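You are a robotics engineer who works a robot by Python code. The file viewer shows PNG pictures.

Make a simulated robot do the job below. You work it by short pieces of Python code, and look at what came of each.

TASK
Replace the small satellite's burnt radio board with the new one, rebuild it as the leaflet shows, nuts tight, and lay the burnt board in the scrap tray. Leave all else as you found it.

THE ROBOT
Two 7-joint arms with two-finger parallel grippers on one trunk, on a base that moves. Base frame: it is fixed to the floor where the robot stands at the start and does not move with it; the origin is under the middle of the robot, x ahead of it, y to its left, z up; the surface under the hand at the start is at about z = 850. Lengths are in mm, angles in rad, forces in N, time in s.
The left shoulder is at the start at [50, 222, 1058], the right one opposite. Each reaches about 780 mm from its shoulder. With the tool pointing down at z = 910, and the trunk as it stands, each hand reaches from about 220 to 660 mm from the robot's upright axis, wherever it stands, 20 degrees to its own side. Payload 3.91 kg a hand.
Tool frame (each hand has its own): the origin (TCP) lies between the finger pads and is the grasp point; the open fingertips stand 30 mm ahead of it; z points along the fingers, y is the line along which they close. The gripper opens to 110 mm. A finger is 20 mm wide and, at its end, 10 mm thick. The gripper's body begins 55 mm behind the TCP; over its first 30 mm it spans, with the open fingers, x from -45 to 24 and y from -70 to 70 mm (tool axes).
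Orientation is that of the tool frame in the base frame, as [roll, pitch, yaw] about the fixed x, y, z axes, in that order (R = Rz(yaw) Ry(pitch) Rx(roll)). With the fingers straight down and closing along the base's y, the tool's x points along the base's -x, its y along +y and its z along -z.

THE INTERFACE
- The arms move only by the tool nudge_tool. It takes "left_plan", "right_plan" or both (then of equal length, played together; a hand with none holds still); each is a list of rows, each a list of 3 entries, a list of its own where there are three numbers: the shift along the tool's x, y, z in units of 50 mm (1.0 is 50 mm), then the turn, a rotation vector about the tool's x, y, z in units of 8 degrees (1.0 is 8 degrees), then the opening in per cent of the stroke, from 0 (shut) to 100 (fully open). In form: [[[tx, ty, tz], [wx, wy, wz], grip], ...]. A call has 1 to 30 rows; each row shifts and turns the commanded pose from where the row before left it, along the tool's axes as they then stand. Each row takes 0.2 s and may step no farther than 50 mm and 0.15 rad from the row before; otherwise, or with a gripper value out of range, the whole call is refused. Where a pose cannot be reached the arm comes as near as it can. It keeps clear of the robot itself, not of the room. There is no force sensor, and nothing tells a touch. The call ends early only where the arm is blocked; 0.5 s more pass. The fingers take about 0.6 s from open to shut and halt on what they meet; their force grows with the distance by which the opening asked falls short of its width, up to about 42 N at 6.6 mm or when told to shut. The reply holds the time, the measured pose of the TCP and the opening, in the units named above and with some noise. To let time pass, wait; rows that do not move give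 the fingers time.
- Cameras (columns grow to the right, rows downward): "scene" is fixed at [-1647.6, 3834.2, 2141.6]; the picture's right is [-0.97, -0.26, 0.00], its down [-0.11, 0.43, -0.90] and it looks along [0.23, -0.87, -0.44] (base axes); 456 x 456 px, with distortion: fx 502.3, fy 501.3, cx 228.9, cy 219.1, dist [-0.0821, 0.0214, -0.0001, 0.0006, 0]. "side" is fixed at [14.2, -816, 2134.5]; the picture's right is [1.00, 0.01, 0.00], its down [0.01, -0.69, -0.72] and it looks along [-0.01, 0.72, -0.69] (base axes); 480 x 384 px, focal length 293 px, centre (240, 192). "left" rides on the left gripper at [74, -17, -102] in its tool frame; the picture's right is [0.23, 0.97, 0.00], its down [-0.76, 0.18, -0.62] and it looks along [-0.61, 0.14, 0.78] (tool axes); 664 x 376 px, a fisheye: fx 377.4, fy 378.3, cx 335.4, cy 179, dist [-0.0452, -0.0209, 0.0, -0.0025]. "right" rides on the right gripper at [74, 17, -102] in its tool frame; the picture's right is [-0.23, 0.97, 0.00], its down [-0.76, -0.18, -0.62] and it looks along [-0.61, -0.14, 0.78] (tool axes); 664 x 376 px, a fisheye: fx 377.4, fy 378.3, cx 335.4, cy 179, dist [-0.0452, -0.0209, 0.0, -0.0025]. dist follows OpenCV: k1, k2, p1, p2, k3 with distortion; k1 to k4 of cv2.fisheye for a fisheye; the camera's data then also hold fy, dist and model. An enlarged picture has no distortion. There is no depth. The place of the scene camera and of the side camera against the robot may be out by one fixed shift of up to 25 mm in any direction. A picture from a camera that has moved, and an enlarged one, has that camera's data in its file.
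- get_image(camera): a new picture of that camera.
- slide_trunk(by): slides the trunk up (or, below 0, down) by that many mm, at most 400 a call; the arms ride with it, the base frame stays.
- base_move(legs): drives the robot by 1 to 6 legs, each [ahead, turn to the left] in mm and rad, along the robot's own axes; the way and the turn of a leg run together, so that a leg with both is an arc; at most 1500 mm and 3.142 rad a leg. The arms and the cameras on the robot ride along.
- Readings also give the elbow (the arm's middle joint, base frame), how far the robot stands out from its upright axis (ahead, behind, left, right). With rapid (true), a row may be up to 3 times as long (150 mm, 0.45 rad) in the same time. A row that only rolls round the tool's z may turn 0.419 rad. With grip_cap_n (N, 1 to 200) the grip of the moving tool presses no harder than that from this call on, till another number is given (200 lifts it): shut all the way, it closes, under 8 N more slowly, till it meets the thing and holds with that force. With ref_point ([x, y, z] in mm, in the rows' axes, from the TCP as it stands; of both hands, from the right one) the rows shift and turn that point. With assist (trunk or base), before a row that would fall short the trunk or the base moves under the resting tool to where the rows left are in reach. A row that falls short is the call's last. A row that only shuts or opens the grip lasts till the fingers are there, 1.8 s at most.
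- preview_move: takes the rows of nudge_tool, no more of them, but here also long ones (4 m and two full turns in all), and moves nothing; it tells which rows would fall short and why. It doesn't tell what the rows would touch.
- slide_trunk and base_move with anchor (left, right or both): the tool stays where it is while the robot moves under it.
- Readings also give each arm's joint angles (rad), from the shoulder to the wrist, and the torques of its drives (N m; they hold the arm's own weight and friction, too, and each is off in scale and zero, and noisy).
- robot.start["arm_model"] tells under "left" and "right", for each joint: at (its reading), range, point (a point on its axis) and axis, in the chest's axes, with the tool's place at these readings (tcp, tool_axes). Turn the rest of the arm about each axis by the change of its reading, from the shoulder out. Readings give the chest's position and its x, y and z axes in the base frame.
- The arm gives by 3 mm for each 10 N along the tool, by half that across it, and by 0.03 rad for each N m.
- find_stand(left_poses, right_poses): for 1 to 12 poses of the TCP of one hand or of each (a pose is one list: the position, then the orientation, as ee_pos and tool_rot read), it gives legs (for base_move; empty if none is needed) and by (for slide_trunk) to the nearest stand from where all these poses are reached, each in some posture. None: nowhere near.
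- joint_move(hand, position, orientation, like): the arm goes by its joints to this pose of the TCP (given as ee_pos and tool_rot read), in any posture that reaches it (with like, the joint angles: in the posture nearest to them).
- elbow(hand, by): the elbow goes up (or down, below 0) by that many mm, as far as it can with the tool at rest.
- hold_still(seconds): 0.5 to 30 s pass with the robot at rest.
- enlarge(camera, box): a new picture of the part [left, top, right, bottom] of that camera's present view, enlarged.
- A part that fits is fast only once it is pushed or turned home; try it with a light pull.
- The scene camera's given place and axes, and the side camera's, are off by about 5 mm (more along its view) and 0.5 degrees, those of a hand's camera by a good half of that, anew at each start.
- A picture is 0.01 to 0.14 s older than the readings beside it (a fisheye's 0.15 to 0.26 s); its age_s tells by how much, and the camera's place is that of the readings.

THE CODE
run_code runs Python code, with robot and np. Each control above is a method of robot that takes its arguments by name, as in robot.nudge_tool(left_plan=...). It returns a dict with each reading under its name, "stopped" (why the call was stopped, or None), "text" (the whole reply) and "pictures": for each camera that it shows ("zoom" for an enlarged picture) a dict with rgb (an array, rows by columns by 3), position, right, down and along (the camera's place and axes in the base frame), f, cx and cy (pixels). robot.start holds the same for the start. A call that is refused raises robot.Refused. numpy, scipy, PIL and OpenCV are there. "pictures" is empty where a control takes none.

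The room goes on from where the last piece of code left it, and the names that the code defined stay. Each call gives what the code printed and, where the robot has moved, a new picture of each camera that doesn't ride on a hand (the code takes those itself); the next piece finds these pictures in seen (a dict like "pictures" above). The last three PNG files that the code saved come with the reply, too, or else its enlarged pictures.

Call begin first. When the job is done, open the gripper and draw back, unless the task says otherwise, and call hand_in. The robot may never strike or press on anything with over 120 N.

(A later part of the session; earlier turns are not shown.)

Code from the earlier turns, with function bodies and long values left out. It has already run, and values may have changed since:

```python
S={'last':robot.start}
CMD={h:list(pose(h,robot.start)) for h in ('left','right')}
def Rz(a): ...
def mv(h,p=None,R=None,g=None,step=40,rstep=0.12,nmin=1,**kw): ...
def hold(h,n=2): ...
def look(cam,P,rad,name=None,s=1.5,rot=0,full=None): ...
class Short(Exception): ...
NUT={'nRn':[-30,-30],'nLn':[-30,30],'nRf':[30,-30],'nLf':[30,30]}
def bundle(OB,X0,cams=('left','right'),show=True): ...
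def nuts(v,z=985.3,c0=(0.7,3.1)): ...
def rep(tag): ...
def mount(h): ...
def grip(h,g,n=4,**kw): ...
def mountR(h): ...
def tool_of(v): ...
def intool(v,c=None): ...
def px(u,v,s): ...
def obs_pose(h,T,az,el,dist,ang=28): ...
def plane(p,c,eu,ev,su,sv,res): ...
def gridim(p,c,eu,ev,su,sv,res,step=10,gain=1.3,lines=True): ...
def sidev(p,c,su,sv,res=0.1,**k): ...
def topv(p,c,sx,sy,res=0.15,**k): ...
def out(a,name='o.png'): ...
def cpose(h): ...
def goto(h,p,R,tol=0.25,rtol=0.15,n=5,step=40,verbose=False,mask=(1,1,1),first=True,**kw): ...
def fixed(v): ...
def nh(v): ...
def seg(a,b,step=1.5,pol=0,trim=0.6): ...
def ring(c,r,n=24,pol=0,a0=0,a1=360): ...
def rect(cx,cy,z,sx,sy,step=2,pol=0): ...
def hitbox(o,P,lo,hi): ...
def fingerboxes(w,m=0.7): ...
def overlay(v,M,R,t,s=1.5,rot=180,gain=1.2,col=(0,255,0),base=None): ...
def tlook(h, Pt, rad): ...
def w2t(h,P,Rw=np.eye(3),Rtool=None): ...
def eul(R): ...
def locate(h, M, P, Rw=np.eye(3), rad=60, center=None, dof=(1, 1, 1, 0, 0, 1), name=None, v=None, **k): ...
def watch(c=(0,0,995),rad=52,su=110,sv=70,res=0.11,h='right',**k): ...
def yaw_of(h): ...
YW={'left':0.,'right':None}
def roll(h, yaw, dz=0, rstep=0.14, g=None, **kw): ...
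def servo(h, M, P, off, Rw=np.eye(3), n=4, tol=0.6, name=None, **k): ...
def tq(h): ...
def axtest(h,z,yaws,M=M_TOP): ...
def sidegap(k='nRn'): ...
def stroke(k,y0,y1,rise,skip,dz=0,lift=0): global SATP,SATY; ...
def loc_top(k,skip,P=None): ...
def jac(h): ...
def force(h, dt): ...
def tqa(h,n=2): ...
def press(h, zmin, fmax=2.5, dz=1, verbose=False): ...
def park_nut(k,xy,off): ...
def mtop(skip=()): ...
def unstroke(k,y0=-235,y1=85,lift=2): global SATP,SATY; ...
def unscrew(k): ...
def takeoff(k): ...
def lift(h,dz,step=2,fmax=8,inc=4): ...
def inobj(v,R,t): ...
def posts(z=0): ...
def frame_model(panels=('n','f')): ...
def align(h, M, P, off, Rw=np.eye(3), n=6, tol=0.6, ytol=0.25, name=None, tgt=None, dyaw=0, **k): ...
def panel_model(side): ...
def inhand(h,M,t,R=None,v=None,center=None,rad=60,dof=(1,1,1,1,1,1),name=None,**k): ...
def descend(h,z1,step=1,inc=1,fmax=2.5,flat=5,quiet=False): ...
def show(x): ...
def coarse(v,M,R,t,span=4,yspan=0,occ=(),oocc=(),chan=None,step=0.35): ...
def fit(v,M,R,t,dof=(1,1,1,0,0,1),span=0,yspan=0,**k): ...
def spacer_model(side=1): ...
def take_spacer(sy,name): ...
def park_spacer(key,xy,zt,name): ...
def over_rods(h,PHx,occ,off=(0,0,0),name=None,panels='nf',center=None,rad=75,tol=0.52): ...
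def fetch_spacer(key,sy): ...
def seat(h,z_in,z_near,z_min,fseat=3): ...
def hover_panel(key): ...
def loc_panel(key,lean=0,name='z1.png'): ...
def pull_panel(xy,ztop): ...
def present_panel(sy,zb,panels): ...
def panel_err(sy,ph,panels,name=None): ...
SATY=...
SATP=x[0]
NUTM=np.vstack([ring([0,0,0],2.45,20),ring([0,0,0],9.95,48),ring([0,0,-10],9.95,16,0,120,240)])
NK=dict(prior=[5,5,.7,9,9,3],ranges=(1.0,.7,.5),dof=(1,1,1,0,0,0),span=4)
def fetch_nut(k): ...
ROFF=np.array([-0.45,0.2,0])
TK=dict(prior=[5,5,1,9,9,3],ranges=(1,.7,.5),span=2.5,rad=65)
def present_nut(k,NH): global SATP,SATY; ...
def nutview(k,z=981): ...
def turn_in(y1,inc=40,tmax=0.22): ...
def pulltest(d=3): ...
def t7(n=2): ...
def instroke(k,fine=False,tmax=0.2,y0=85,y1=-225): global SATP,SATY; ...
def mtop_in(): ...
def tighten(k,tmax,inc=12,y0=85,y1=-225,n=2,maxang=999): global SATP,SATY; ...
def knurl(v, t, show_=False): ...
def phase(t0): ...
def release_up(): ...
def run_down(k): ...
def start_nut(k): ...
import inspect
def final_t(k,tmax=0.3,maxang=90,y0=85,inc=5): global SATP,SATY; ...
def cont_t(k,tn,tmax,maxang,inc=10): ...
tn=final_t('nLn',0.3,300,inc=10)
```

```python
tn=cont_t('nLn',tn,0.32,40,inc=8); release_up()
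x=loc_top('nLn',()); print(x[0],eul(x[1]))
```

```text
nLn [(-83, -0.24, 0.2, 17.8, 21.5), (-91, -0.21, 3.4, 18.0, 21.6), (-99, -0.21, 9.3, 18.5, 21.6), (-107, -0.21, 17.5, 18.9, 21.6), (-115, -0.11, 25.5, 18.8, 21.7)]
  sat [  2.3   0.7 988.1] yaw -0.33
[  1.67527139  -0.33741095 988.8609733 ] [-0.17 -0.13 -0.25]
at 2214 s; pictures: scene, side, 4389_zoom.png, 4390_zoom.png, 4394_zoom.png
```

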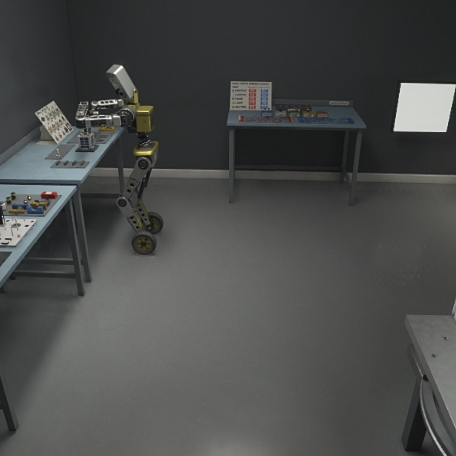

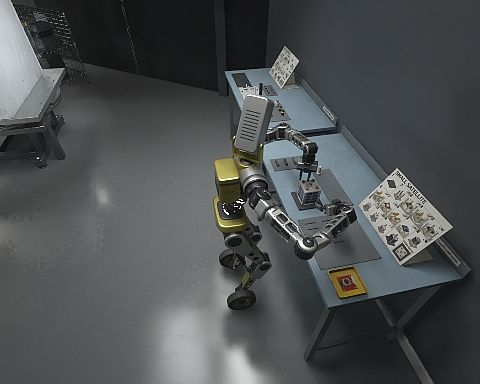

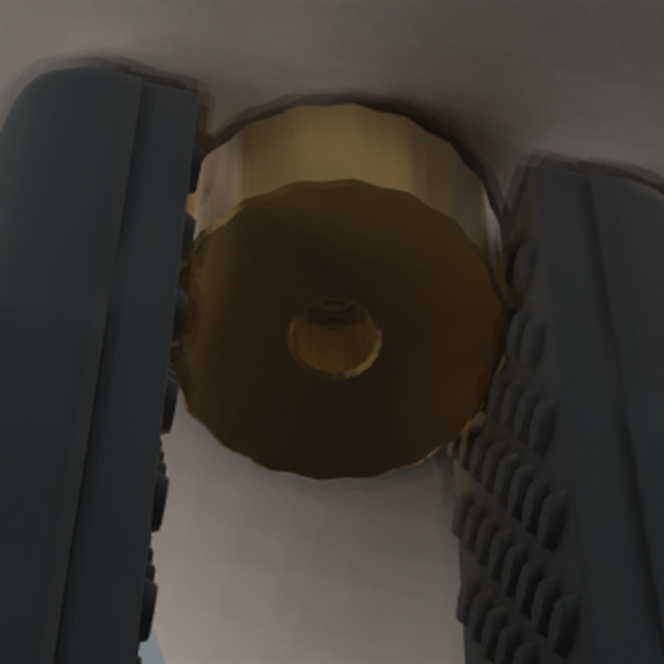

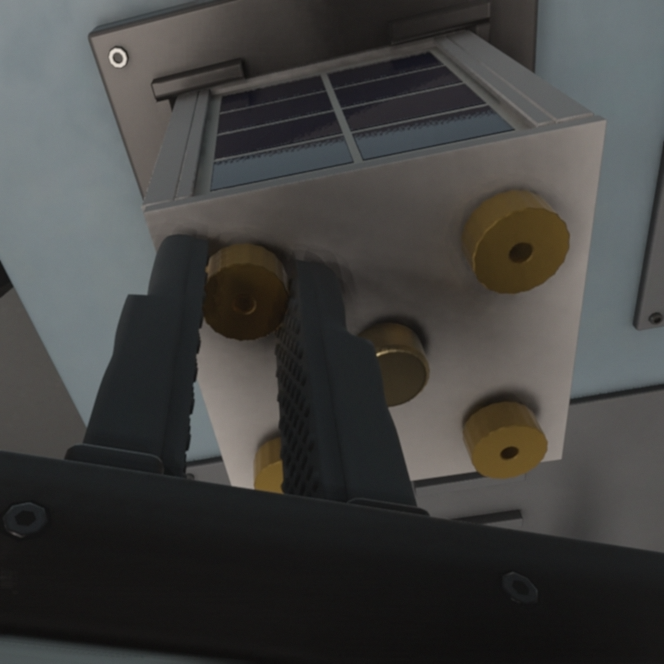

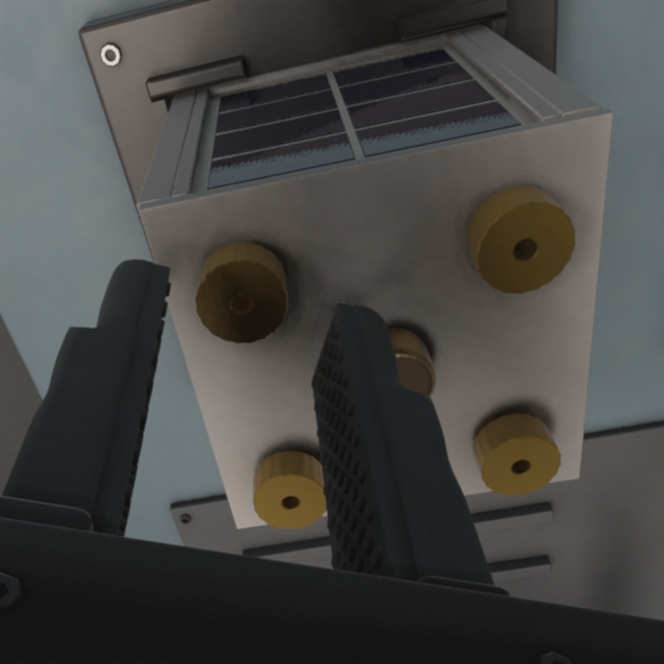

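```python
def cont_t(k,tn,tmax,maxang,inc=10):
    h='left'; ye=max(-225,YW[h]-maxang); p0=phase(tn)[1]; slip=0; L=[]; s0=None
    while YW[h]>ye+1e-6:
        roll(h,max(ye,YW[h]-inc),rstep=0.07); t=t7(2); tn,p,a=phase(tn); dp=(p-p0+5)%18-5; slip+=dp; p0=p
        L.append((YW[h],round(t,2),round(slip,1),S['last']['left_gripper_width'],round(float(tn[2]),1)))
        if s0 is None and t<-0.195: s0=slip
        if t<-tmax or (s0 is not None and slip-s0>9) or slip>70: break
    print(k,L)
    x=loc_top(k,(k,)); print('  sat',x[0].round(1),'yaw',eul(x[1])[2]); return tn
tn=final_t('nRn',0.32,300,inc=10); release_up()
```

```text
servo 3 err [-0.04 -0.37] at [  1.58  -1.75 986.53] [-0.06  0.07 -0.33] 0.84 282 tilt [ 0.06 -0.07 -0.61]
servo 0 err [ 0.04 -0.21] at [  1.66  -1.58 986.85] [-0.01  0.1  -0.32] 0.93 189 tilt [ 0.01 -0.1  -0.68]
nRn open t7 0.01 start 85 0.0 -7.1 0.092 [ 0.4  0.  21.3]
nRn [(75, -0.05, 8.5, 18.3, 21.4), (65, -0.04, 18.4, 17.6, 21.4), (55, -0.15, 21.5, 17.7, 21.4), (45, -0.15, 22.1, 17.7, 21.5), (35, -0.21, 23.0, 17.7, 21.5), (25, -0.17, 23.4, 17.7, 21.6), (15, -0.15, 23.3, 17.7, 21.6), (5, -0.17, 23.6, 17.5, 21.6), (-5, -0.17, 24.0, 17.5, 21.6), (-15, -0.2, 24.2, 17.5, 21.6), (-25, -0.25, 24.3, 17.6, 21.6), (-35, -0.26, 25.3, 17.6, 21.7), (-45, -0.18, 25.7, 17.9, 21.7), (-55, -0.4, 35.0, 18.3, 21.7)]
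  sat [  2.   -1.8 987.1] yaw -1.2
at 2249 s; pictures: scene, side, 4488_zoom.png, 4493_zoom.png, 4494_zoom.png
```

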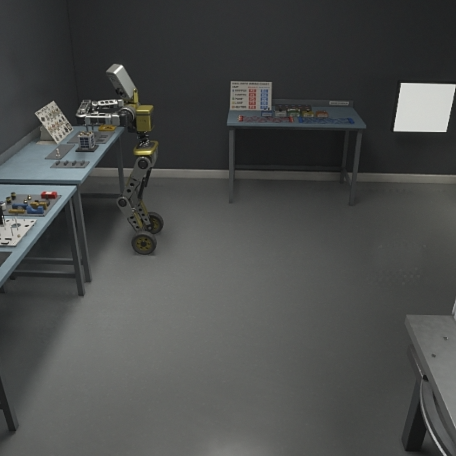

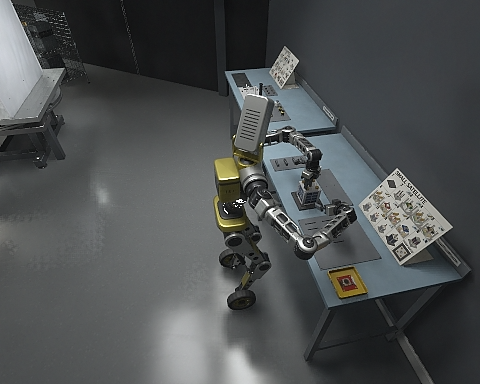

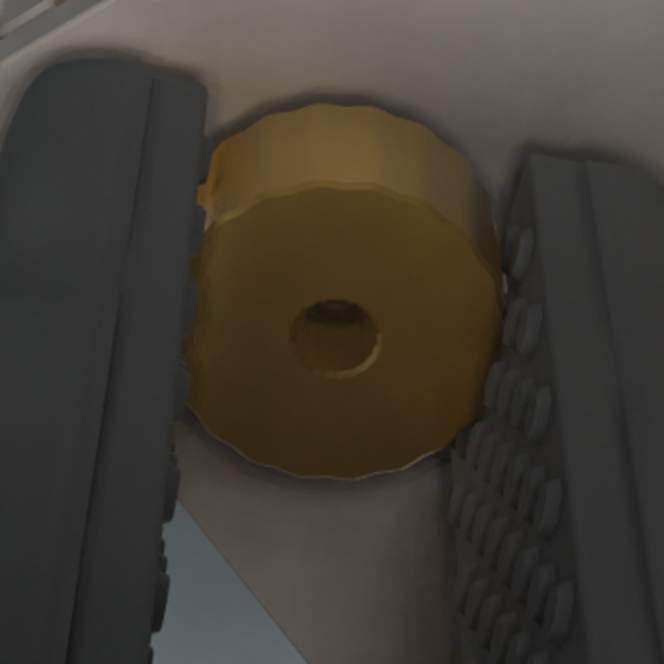

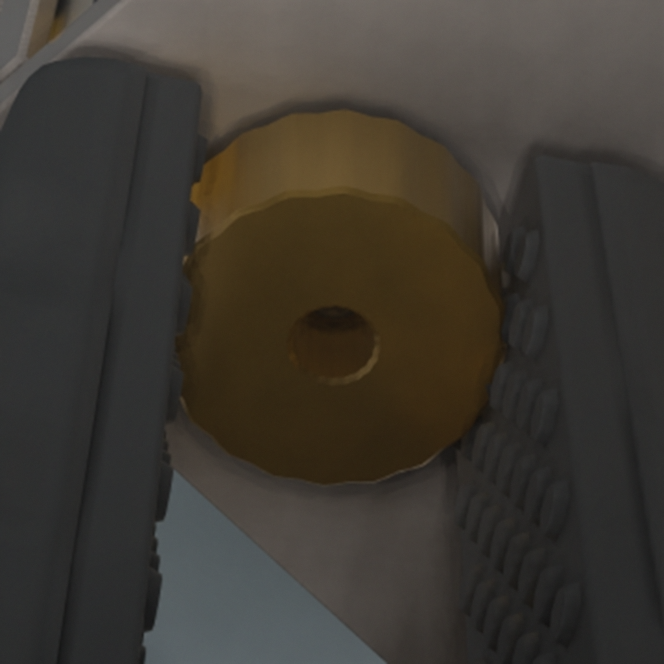

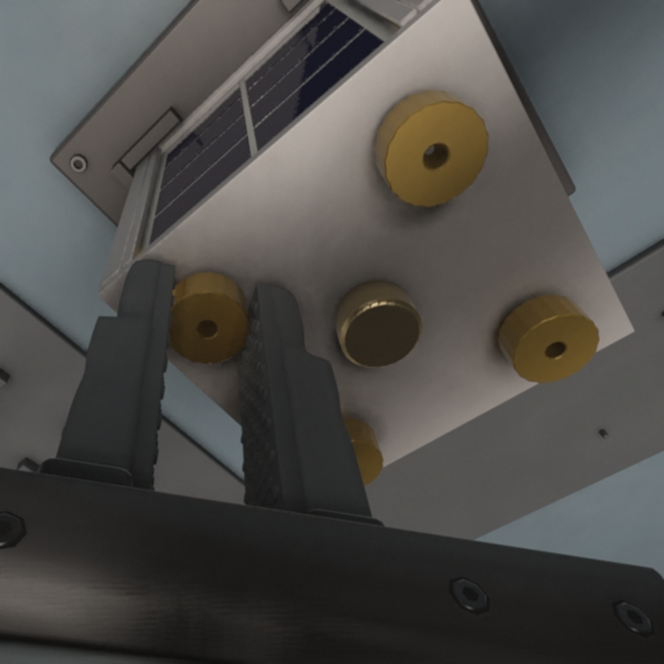

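```python
tn=final_t('nLf',0.34,300,inc=10); release_up()
```

```text
servo 0 err [-0.04 -0.46] at [  2.11  -2.37 987.03] [-0.26  0.25 -0.57] 0.75 258 tilt [ 0.26 -0.25 -0.4 ]
servo 0 err [-0.4  -0.28] at [  1.8   -2.23 987.19] [-0.07  0.15 -0.48] 0.8 261 tilt [ 0.07 -0.15 -0.49]
nLf open t7 0.01 start 85 0.02 -1.5 0.106 [ 0.1 -0.1 21.4]
nLf [(75, -0.1, 0.1, 18.8, 21.4), (65, -0.1, 0.2, 18.8, 21.4), (55, -0.1, 0.1, 18.8, 21.5), (45, -0.1, 0.3, 18.8, 21.5), (35, -0.11, 0.9, 18.8, 21.6), (25, -0.08, 1.2, 18.8, 21.6), (15, -0.11, 0.6, 18.8, 21.7), (5, -0.12, 1.1, 18.8, 21.7), (-5, -0.11, 1.1, 18.8, 21.8), (-15, -0.07, 10.1, 18.4, 21.8), (-25, 0.12, 19.4, 17.7, 21.8), (-35, -0.11, 24.4, 17.5, 21.9), (-45, -0.14, 24.6, 17.5, 21.9), (-55, -0.14, 25.3, 17.5, 22.0), (-65, -0.22, 25.7, 17.5, 22.0), (-75, -0.2, 25.9, 17.5, 22.1), (-85, -0.17, 26.1, 17.5, 22.1), (-95, -0.25, 26.5, 17.7, 22.1), (-105, -0.21, 26.4, 17.7, 22.2), (-115, -0.23, 27.5, 17.7, 22.2), (-125, -0.19, 28.0, 17.8, 22.2), (-135, -0.26, 28.3, 17.8, 22.2), (-145, -0.43, 32.5, 18.2, 22.2)]
  sat [  1.6  -1.7 986.7] yaw -1.76
at 2294 s; pictures: scene, side, 4627_zoom.png, 4632_zoom.png, 4633_zoom.png
```

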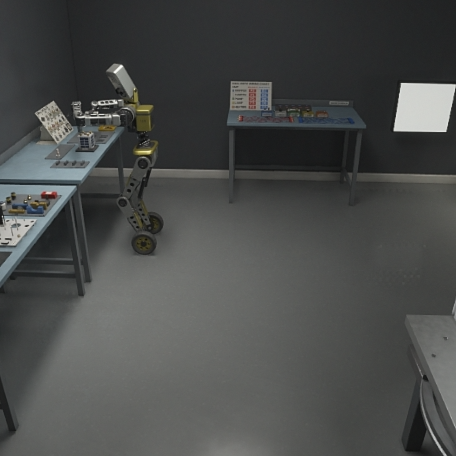

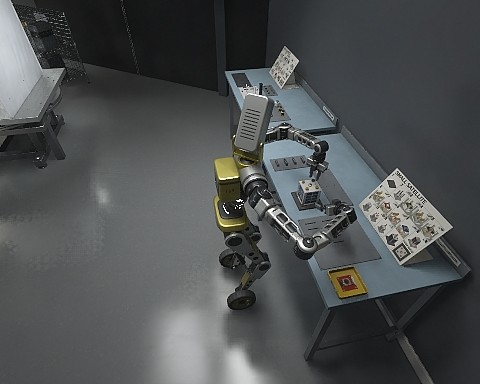

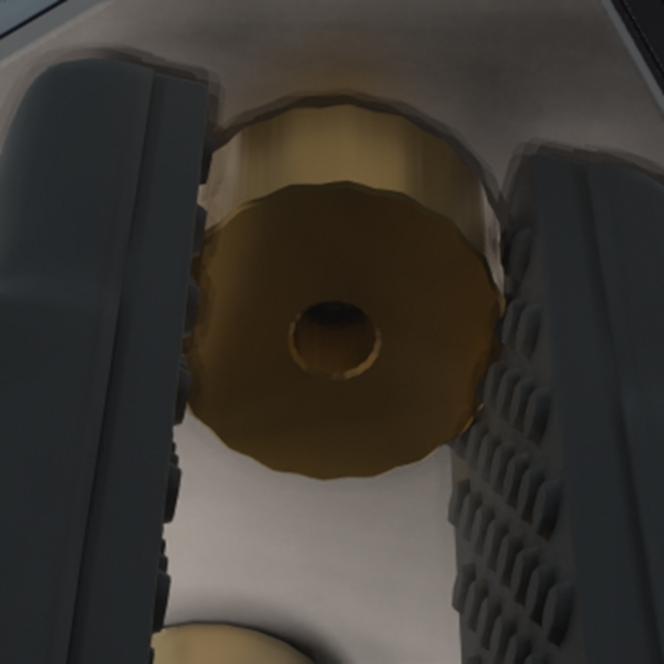

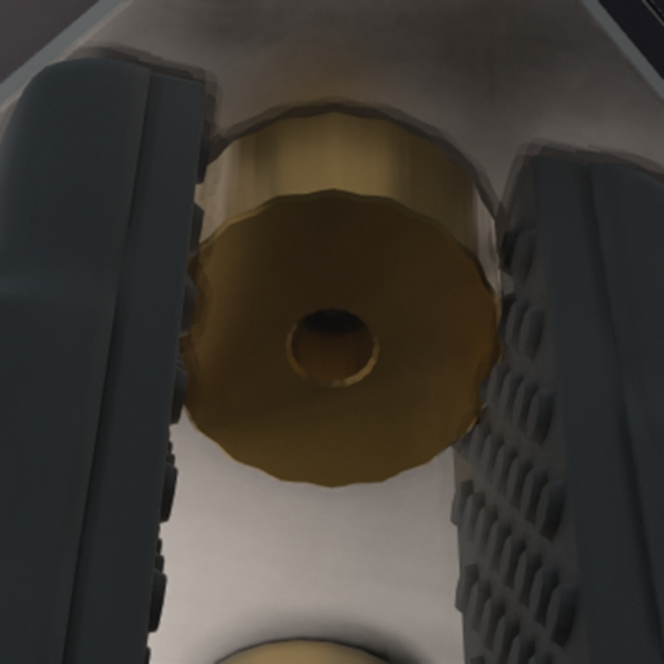

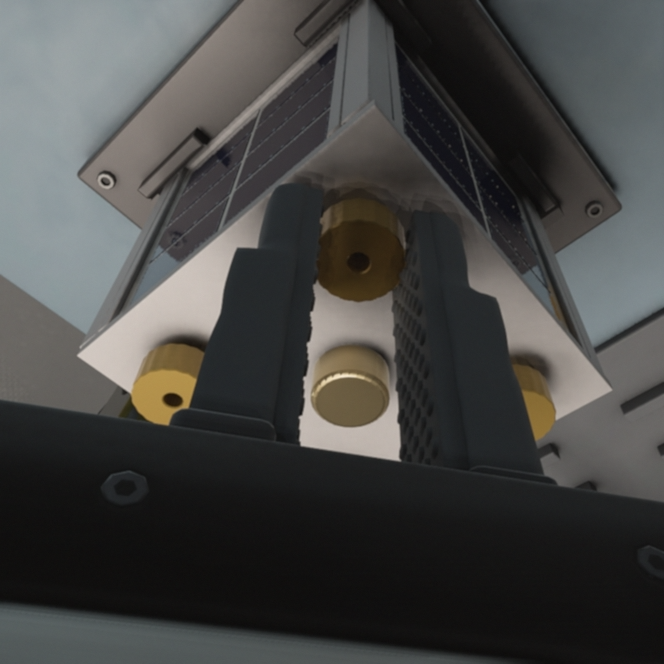

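```python
tn=final_t('nRf',0.34,150,inc=8); release_up()
tn=final_t('nLn',0.34,150,inc=8); release_up()
```

```text
servo 1 err [-0.13  0.35] at [  1.64  -2.54 986.24] [-0.18 -0.18 -0.6 ] 0.88 235 tilt [ 0.18  0.18 -0.49]
servo 0 err [-0.02  0.34] at [  1.8   -2.5  986.91] [-0.13 -0.19 -0.7 ] 0.93 174 tilt [ 0.13  0.19 -0.4 ]
nRf open t7 0.01 start 85 0.01 -2.1 0.096 [-0.6 -0.  21.4]
nRf [(77, -0.23, 6.1, 18.5, 21.4), (69, -0.18, 13.8, 18.6, 21.5), (61, -0.04, 21.3, 18.3, 21.5)]
  sat [  2.1  -2.7 986.6] yaw -0.41
servo 2 err [ 0.02 -0.47] at [  2.34  -1.8  986.19] [-0.07 -0.07 -0.24] 0.7 249 tilt [ 0.07  0.07 -0.11]
servo 1 err [0.38 0.29] at [  1.63  -2.12 986.23] [-0.12 -0.19 -0.39] 0.82 256 tilt [ 0.11  0.19 -0.19]
nLn open t7 0.01 start 85 -0.02 5.1 0.091 [-0.4  0.1 21.3]
nLn [(77, -0.22, 6.3, 18.7, 21.3), (69, -0.18, 12.9, 18.8, 21.3), (61, -0.11, 21.1, 18.7, 21.4)]
  sat [  1.8  -1.9 986.4] yaw -1.25
at 2327 s; pictures: scene, side, 4716_zoom.png, 4721_zoom.png, 4722_zoom.png
```

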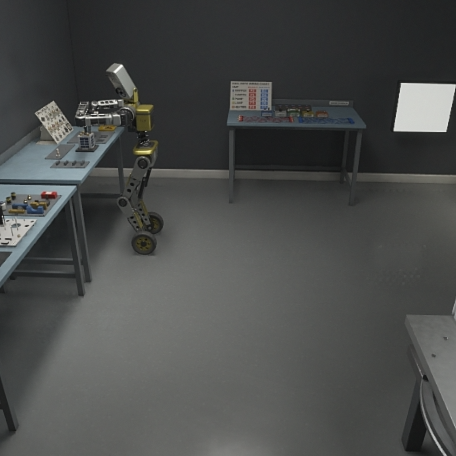

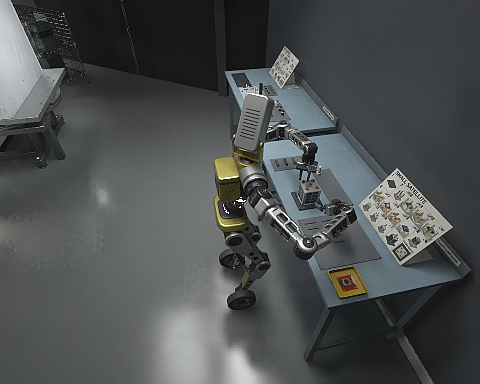

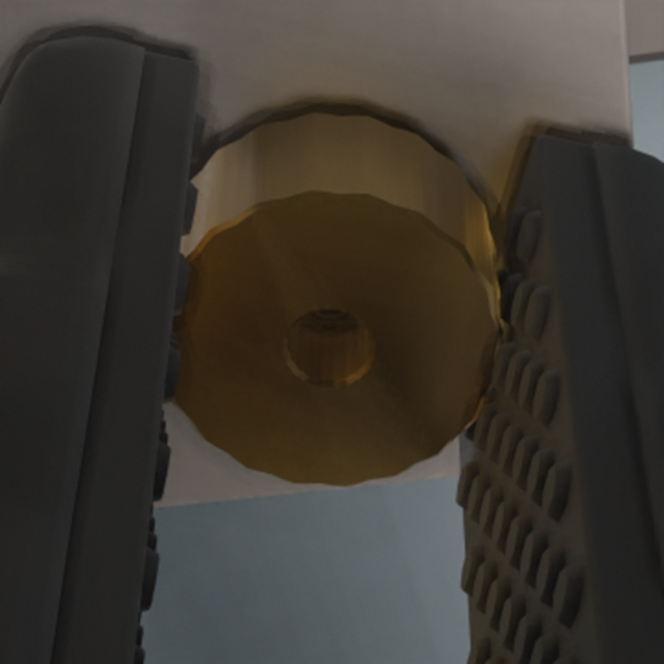

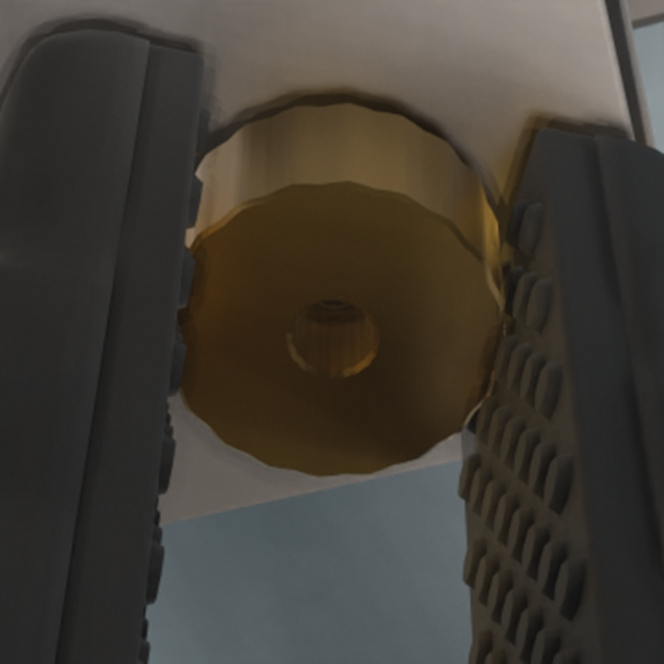

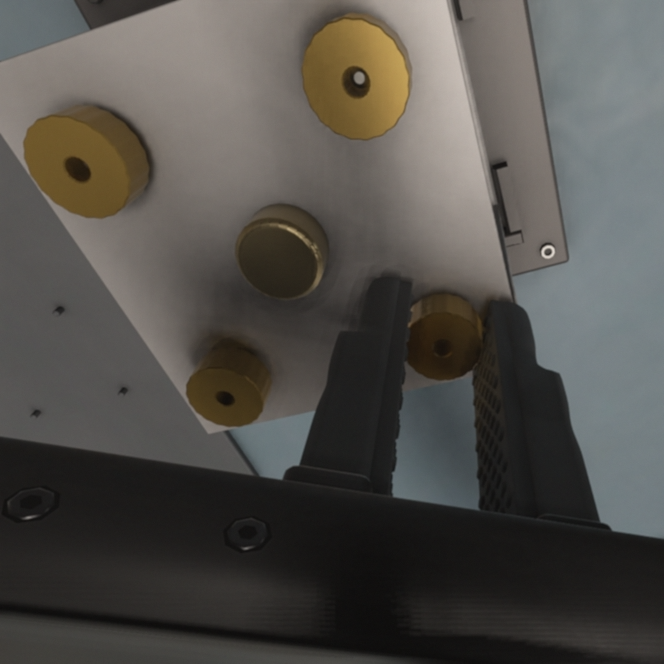

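```python
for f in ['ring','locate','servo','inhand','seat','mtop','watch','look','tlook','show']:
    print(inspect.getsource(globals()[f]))
print(NUTM if len(str(NUTM))<600 else type(NUTM), NK, TK)
h='left'; mv(h,[*CMD[h][0][:2],1060],step=15); roll(h,0,rstep=0.3); grip(h,40/1.1,1); mv(h,[164,208,1060]); mv(h,[164,208,975],step=25); hold(h,2)
v=look('left',[164,208,890],55,'a.png')
```

```text
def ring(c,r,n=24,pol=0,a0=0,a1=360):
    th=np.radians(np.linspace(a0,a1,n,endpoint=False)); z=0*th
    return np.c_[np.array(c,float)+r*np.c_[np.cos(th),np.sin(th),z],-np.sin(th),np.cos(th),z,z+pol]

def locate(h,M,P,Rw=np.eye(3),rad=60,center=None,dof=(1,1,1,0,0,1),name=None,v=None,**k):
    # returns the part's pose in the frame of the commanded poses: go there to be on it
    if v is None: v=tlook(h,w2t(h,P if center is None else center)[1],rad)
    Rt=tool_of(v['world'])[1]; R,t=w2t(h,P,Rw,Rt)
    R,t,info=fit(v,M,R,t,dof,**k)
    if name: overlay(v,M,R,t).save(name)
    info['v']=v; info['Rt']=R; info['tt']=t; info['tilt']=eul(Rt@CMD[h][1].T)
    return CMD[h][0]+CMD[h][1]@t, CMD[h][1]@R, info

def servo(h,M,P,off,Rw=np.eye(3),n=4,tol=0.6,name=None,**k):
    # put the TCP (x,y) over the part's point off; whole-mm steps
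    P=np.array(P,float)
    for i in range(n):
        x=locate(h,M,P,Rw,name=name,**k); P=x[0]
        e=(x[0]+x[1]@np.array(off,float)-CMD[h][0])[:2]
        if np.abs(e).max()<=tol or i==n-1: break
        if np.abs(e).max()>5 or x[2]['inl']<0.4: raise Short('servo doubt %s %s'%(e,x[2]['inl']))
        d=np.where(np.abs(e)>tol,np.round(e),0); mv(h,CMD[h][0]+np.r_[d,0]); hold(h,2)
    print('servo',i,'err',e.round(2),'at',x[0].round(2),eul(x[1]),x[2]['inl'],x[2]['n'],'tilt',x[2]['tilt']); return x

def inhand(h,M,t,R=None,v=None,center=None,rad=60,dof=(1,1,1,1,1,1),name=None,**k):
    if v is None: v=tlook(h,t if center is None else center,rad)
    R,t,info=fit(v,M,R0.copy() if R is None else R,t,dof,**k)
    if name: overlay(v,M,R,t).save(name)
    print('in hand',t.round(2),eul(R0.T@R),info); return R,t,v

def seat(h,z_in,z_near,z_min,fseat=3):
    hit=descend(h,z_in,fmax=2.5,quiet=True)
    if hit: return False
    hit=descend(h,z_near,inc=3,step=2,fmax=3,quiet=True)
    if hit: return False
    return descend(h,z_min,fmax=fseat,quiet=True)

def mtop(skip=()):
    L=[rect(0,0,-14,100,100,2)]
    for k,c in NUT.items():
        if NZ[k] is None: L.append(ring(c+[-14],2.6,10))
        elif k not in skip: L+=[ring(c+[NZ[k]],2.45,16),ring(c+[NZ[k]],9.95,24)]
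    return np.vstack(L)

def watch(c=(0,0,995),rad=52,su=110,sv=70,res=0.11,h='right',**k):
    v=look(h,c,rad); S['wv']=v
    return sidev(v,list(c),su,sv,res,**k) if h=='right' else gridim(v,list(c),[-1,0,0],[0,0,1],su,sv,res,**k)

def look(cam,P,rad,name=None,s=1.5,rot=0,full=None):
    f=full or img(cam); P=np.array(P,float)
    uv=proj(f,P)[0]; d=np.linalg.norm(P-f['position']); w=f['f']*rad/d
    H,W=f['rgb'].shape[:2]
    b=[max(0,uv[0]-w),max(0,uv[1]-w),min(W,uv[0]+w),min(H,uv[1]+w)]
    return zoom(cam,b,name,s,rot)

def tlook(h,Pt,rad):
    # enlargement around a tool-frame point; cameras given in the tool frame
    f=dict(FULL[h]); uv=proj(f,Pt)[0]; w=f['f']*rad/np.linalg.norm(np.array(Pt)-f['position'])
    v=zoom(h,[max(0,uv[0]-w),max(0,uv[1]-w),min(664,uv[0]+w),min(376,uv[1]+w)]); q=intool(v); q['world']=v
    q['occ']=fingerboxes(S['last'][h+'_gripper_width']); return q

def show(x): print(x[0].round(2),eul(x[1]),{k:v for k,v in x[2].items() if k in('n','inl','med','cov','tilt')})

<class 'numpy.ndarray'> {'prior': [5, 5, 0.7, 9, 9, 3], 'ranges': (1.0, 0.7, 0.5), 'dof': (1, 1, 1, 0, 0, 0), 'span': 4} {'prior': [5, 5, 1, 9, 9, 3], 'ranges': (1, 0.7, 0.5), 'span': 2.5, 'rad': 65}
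at 2333 s; pictures: scene, side, a.png
```

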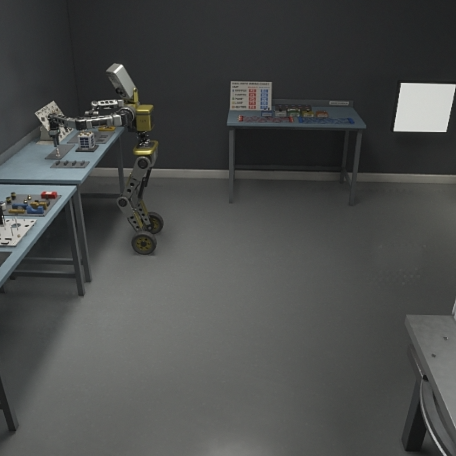

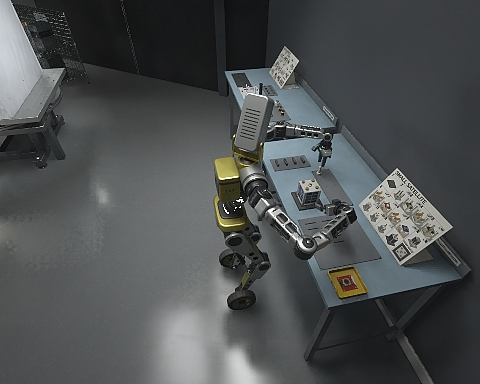

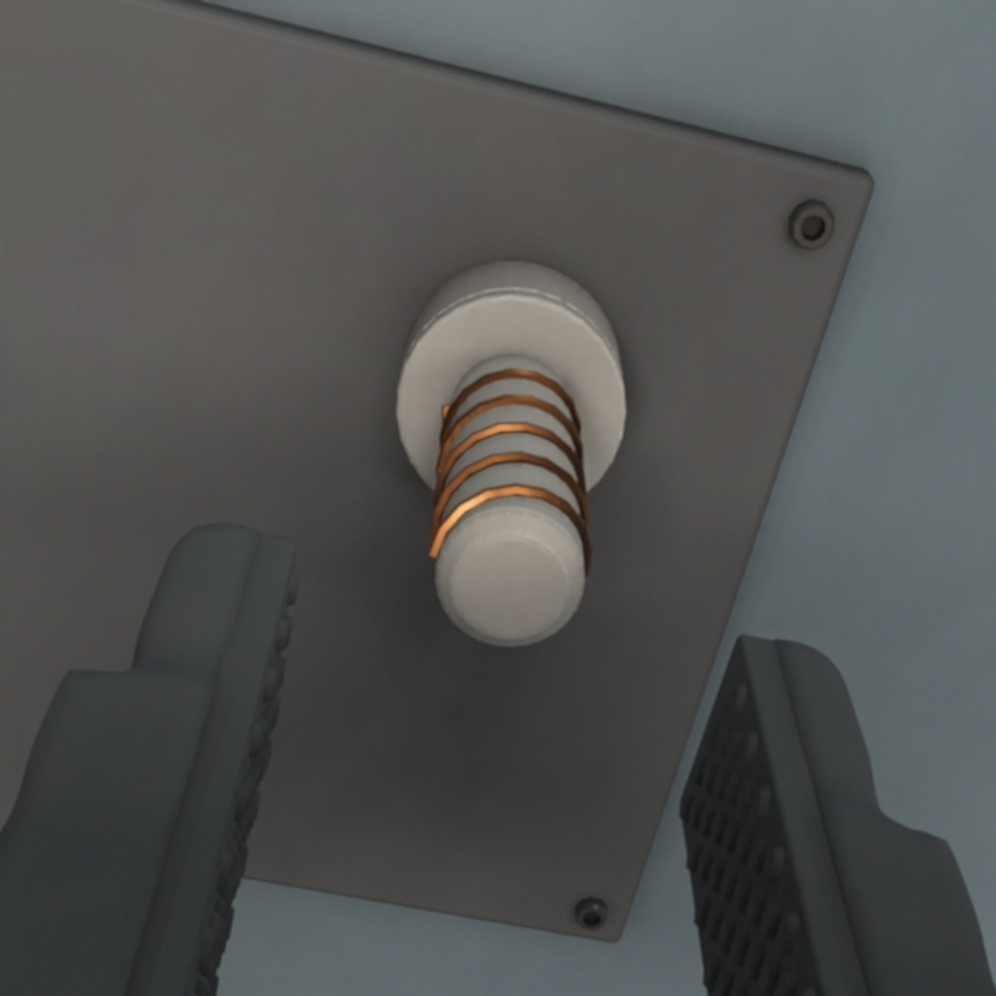

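```python
ANT=np.vstack([ring([0,0,14.4],15,36,a0=50,a1=310),ring([0,0,0.3],15,16,a0=125,a1=235),ring([0,0,64.5],7.8,16,a0=-95,a1=95)])
x=locate(h,ANT,[164,209,857],rad=50,center=[164,209,890],dof=(1,1,1,0,0,0),prior=[5,5,1.5,9,9,3],ranges=(2,1,.7,.5),span=4,name='a.png'); show(x)
```

```text
[165.32 209.31 856.02] [-0.02  0.1   0.46] {'n': 68, 'inl': 0.82, 'med': 0.05, 'cov': 0.82, 'tilt': array([ 0.02, -0.1 , -0.46])}
at 2333 s; pictures: a.png
```

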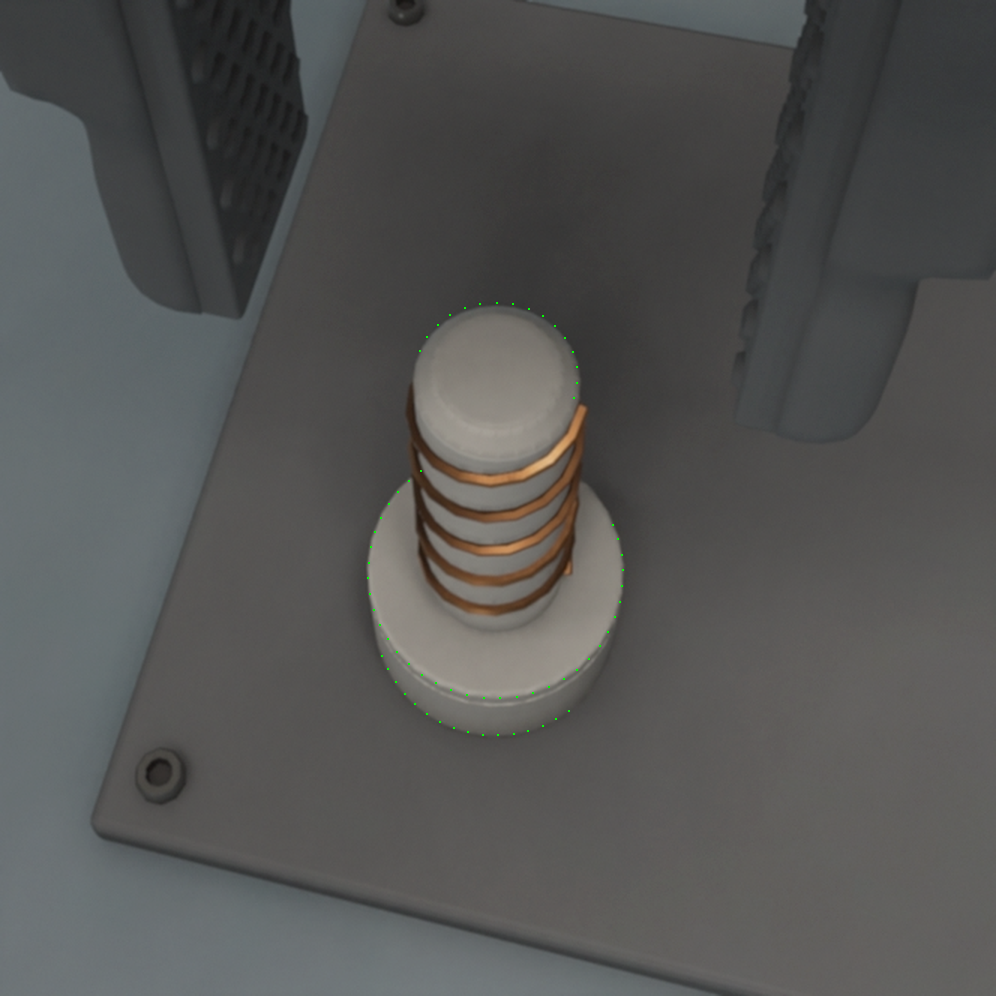

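```python
AK=dict(rad=45,dof=(1,1,1,0,0,0),prior=[5,5,1.0,9,9,3],ranges=(1.5,1,.7,.5),span=3)
mv(h,[165,209,975]); mv(h,[165,209,916],step=12); hold(h,2)
x=servo(h,ANT,[165.3,209.3,856.5],[0,0,0],center=[165,209,885],tol=0.55,**AK)
mv(h,[*CMD[h][0][:2],round(x[0][2]+59)]); hold(h,1); za=CMD[h][0][2]-x[0][2]
grip(h,0,7,grip_cap_n=15); print(S['last']['left_gripper_width'],za)
mv(h,CMD[h][0]+[0,0,10],step=3); mv(h,[*CMD[h][0][:2],1095],step=25); hold(h,2)
AH=inhand(h,ANT,[0,0,za],center=[0,0,30],rad=45,dof=(1,1,1,0,0,0),prior=[3,1,1,1,1,1],ranges=(1,.7,.5),span=1.5,name='a.png')
```

```text
servo 2 err [0.38 0.32] at [165.38 208.32 856.74] [-0.03  0.23  0.41] 0.9 59 tilt [ 0.03 -0.23 -0.41]
15.1 59.26068929319911
in hand [-0.44  0.04 59.61] [0. 0. 0.] {'n': 46, 'inl': 0.8, 'med': 0.101, 'cov': 0.8}
at 2345 s; pictures: scene, side, a.png
```

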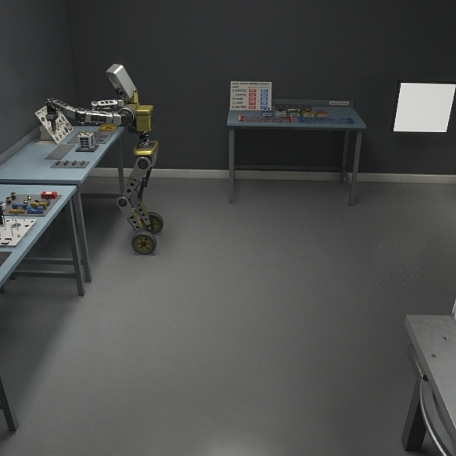

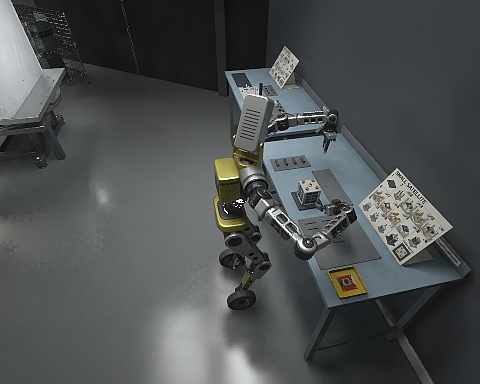

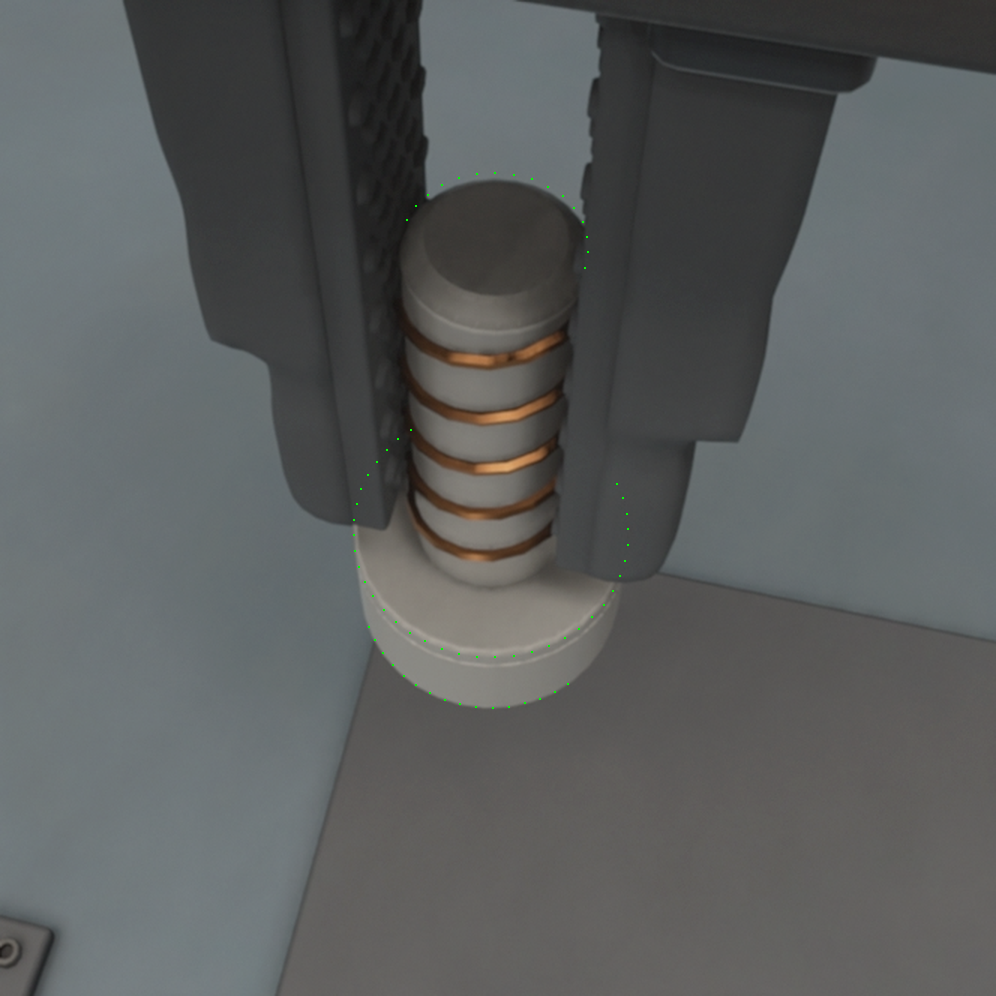

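```python
za=59.5; ao=np.array([-0.3,0.04,za])
mv(h,[2,-2,1095],step=25); mv(h,[2,-2,1049],step=10); hold(h,2)
for i in range(5):
    x=locate(h,mtop(),SATP,Rz(np.radians(SATY)),center=[0,0,985],occ=[([-15,-15,za-15],[15,15,za]),([-8,-8,-7],[8,8,za])],name='b.png',**{**TK,'rad':75}); SATP=x[0]; SATY=eul(x[1])[2]
    e=x[0]+x[1]@[0,0,-2]-CMD[h][0]-CMD[h][1]@ao; print(e.round(2)); show(x)
    if np.abs(e[:2]).max()<0.55: break
    assert np.abs(e[:2]).max()<4 and x[2]['inl']>0.6
    mv(h,CMD[h][0]+np.r_[np.where(np.abs(e[:2])>0.55,np.round(e[:2]),0),0]); hold(h,2)
out(watch((0,0,990),su=90,sv=60),'a.png')
```

```text
[-0.96  0.81 -4.99]
[  1.35  -1.14 986.51] [-0.04  0.16 -0.77] {'n': 241, 'inl': 0.71, 'med': 0.104, 'cov': 0.71, 'tilt': array([ 0.04, -0.16, -0.44])}
[-0.72 -0.52 -4.94]
[  0.58  -1.48 986.56] [-0.09  0.04 -0.7 ] {'n': 245, 'inl': 0.68, 'med': 0.101, 'cov': 0.68, 'tilt': array([ 0.09, -0.04, -0.38])}
[ 0.31 -0.41 -4.93]
[  0.61  -1.37 986.57] [ 0.01  0.19 -0.61] {'n': 242, 'inl': 0.69, 'med': 0.115, 'cov': 0.68, 'tilt': array([-0.01, -0.19, -0.42])}
at 2351 s; pictures: scene, side, b.png, a.png
```

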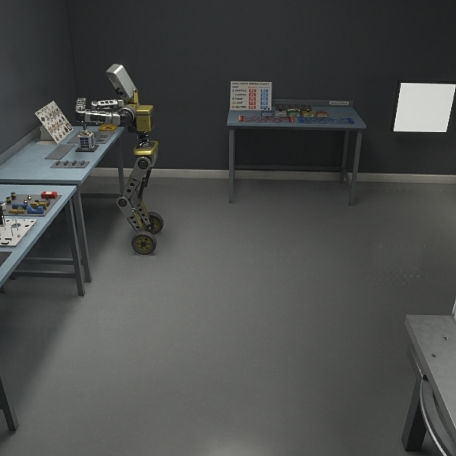

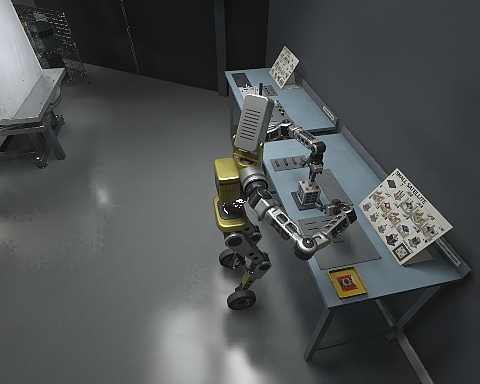

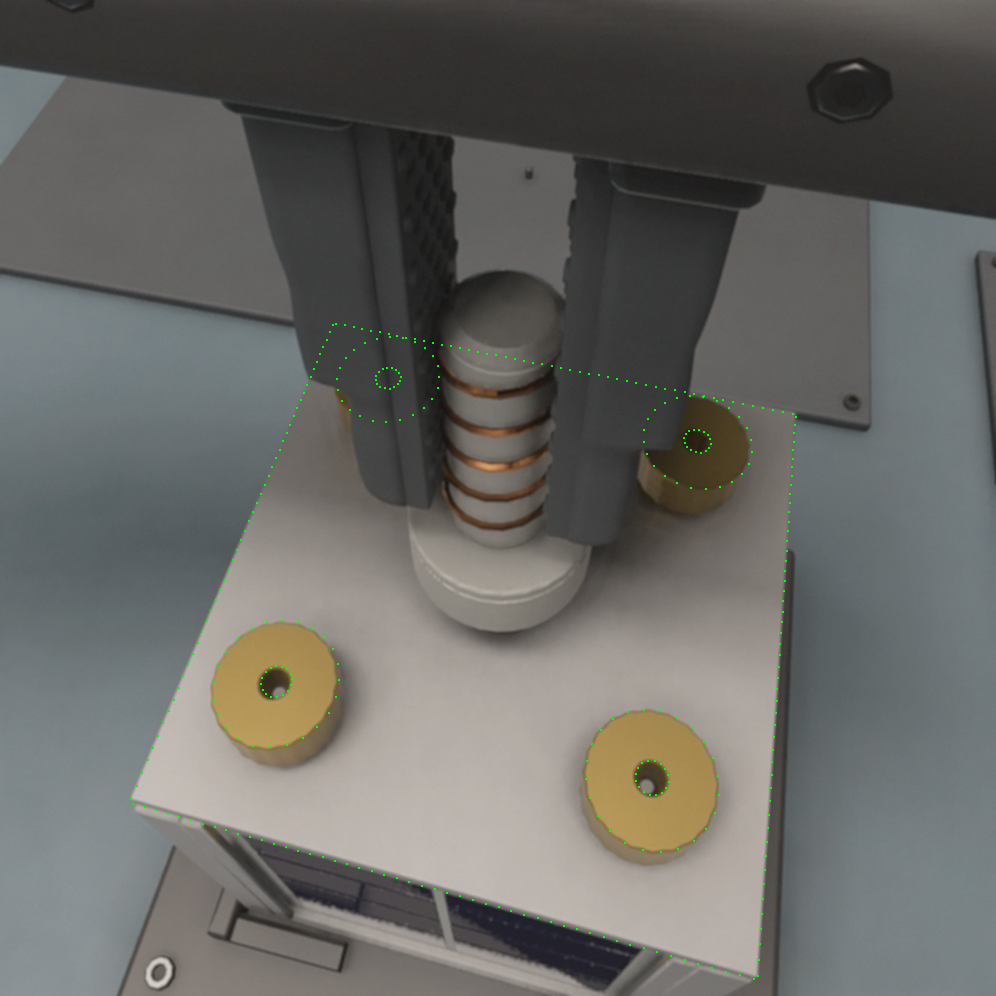

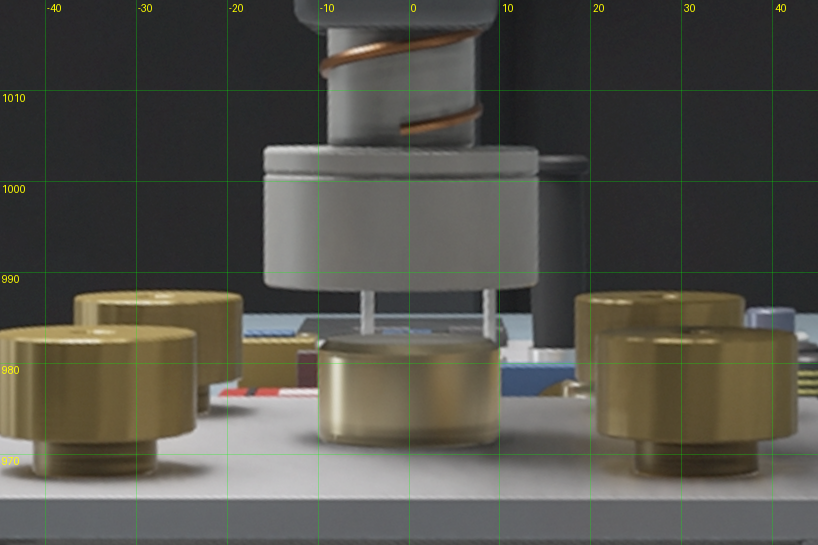

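```python
mv(h,CMD[h][0]+[1,0,0]); hold(h,2); a0=watch((0,0,990),su=90,sv=60)
hit=descend(h,1031,fmax=3.0); a1=watch((0,0,990),su=90,sv=60)
out(np.vstack([a0,a1]),'a.png'); print(CMD[h][0])
```

```text
descend ok [[1048.0, -0.1, -0.5, -0.2], [1047.0, -0.1, -0.4, 0.2], [1046.0, -0.3, -0.4, 0.7], [1045.0, -0.2, -0.5, 0.1], [1044.0, 0.0, -0.4, -0.5], [1043.0, -0.4, -0.4, 0.1], [1042.0, 0.3, -0.5, 0.1], [1041.0, 0.3, 0.0, 0.3], [1040.0, 0.1, -0.6, 0.1], [1039.0, -0.1, -0.3, -0.5], [1038.0, 0.1, -0.5, -0.1], [1037.0, -0.1, -0.3, 0.0], [1036.0, 0.1, -0.5, -0.4], [1035.0, 0.2, -0.6, -0.2], [1034.0, 0.1, -0.7, -0.5], [1033.0, 0.2, -0.2, 0.3], [1032.0, -0.7, -1.5, 1.3], [1031.0, -0.2, -2.2, 0.5]]
[   1.   -1. 1031.]
at 2367 s; pictures: scene, side, a.png
```

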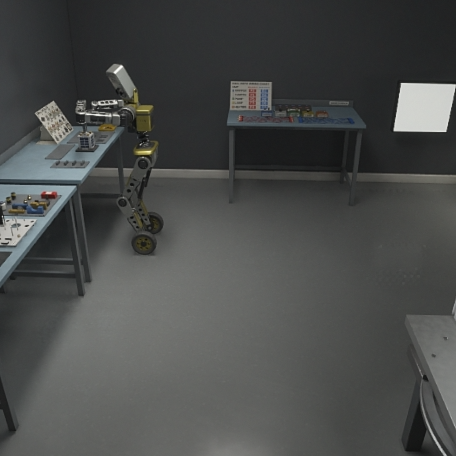

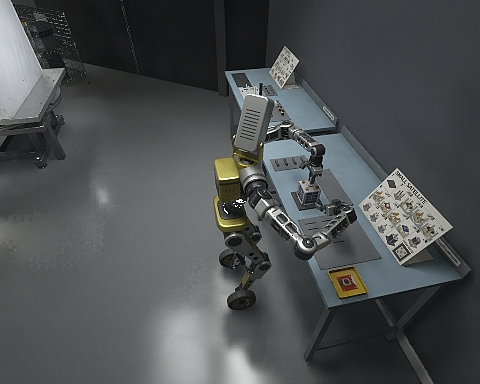

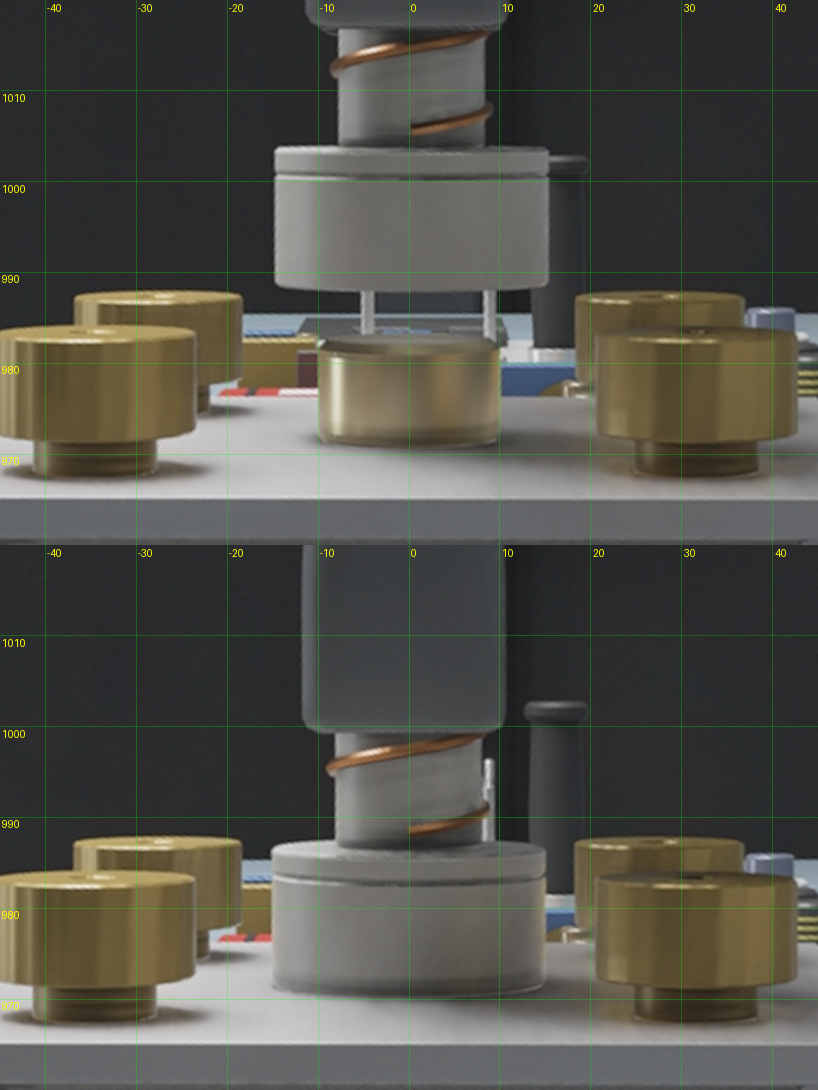

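```python
hit=descend(h,1028,fmax=5.0); a0=watch((0,0,990),su=90,sv=60)
mv(h,[*CMD[h][0][:2],1031],step=1); grip(h,40/1.1,4); hold(h,1); mv(h,[*CMD[h][0][:2],1110],step=12); grip(h,40/1.1,1,grip_cap_n=200); hold(h,1)
a1=watch((0,0,990),su=90,sv=60); out(np.vstack([a0,a1]),'a.png')
v=look('left',[0,0,985],85,'b.png')
```

```text
descend HIT [[1030.0, 0.2, -0.5, 4.0], [1029.0, -0.1, 1.7, 5.4]]
at 2374 s; pictures: scene, side, a.png, b.png
```

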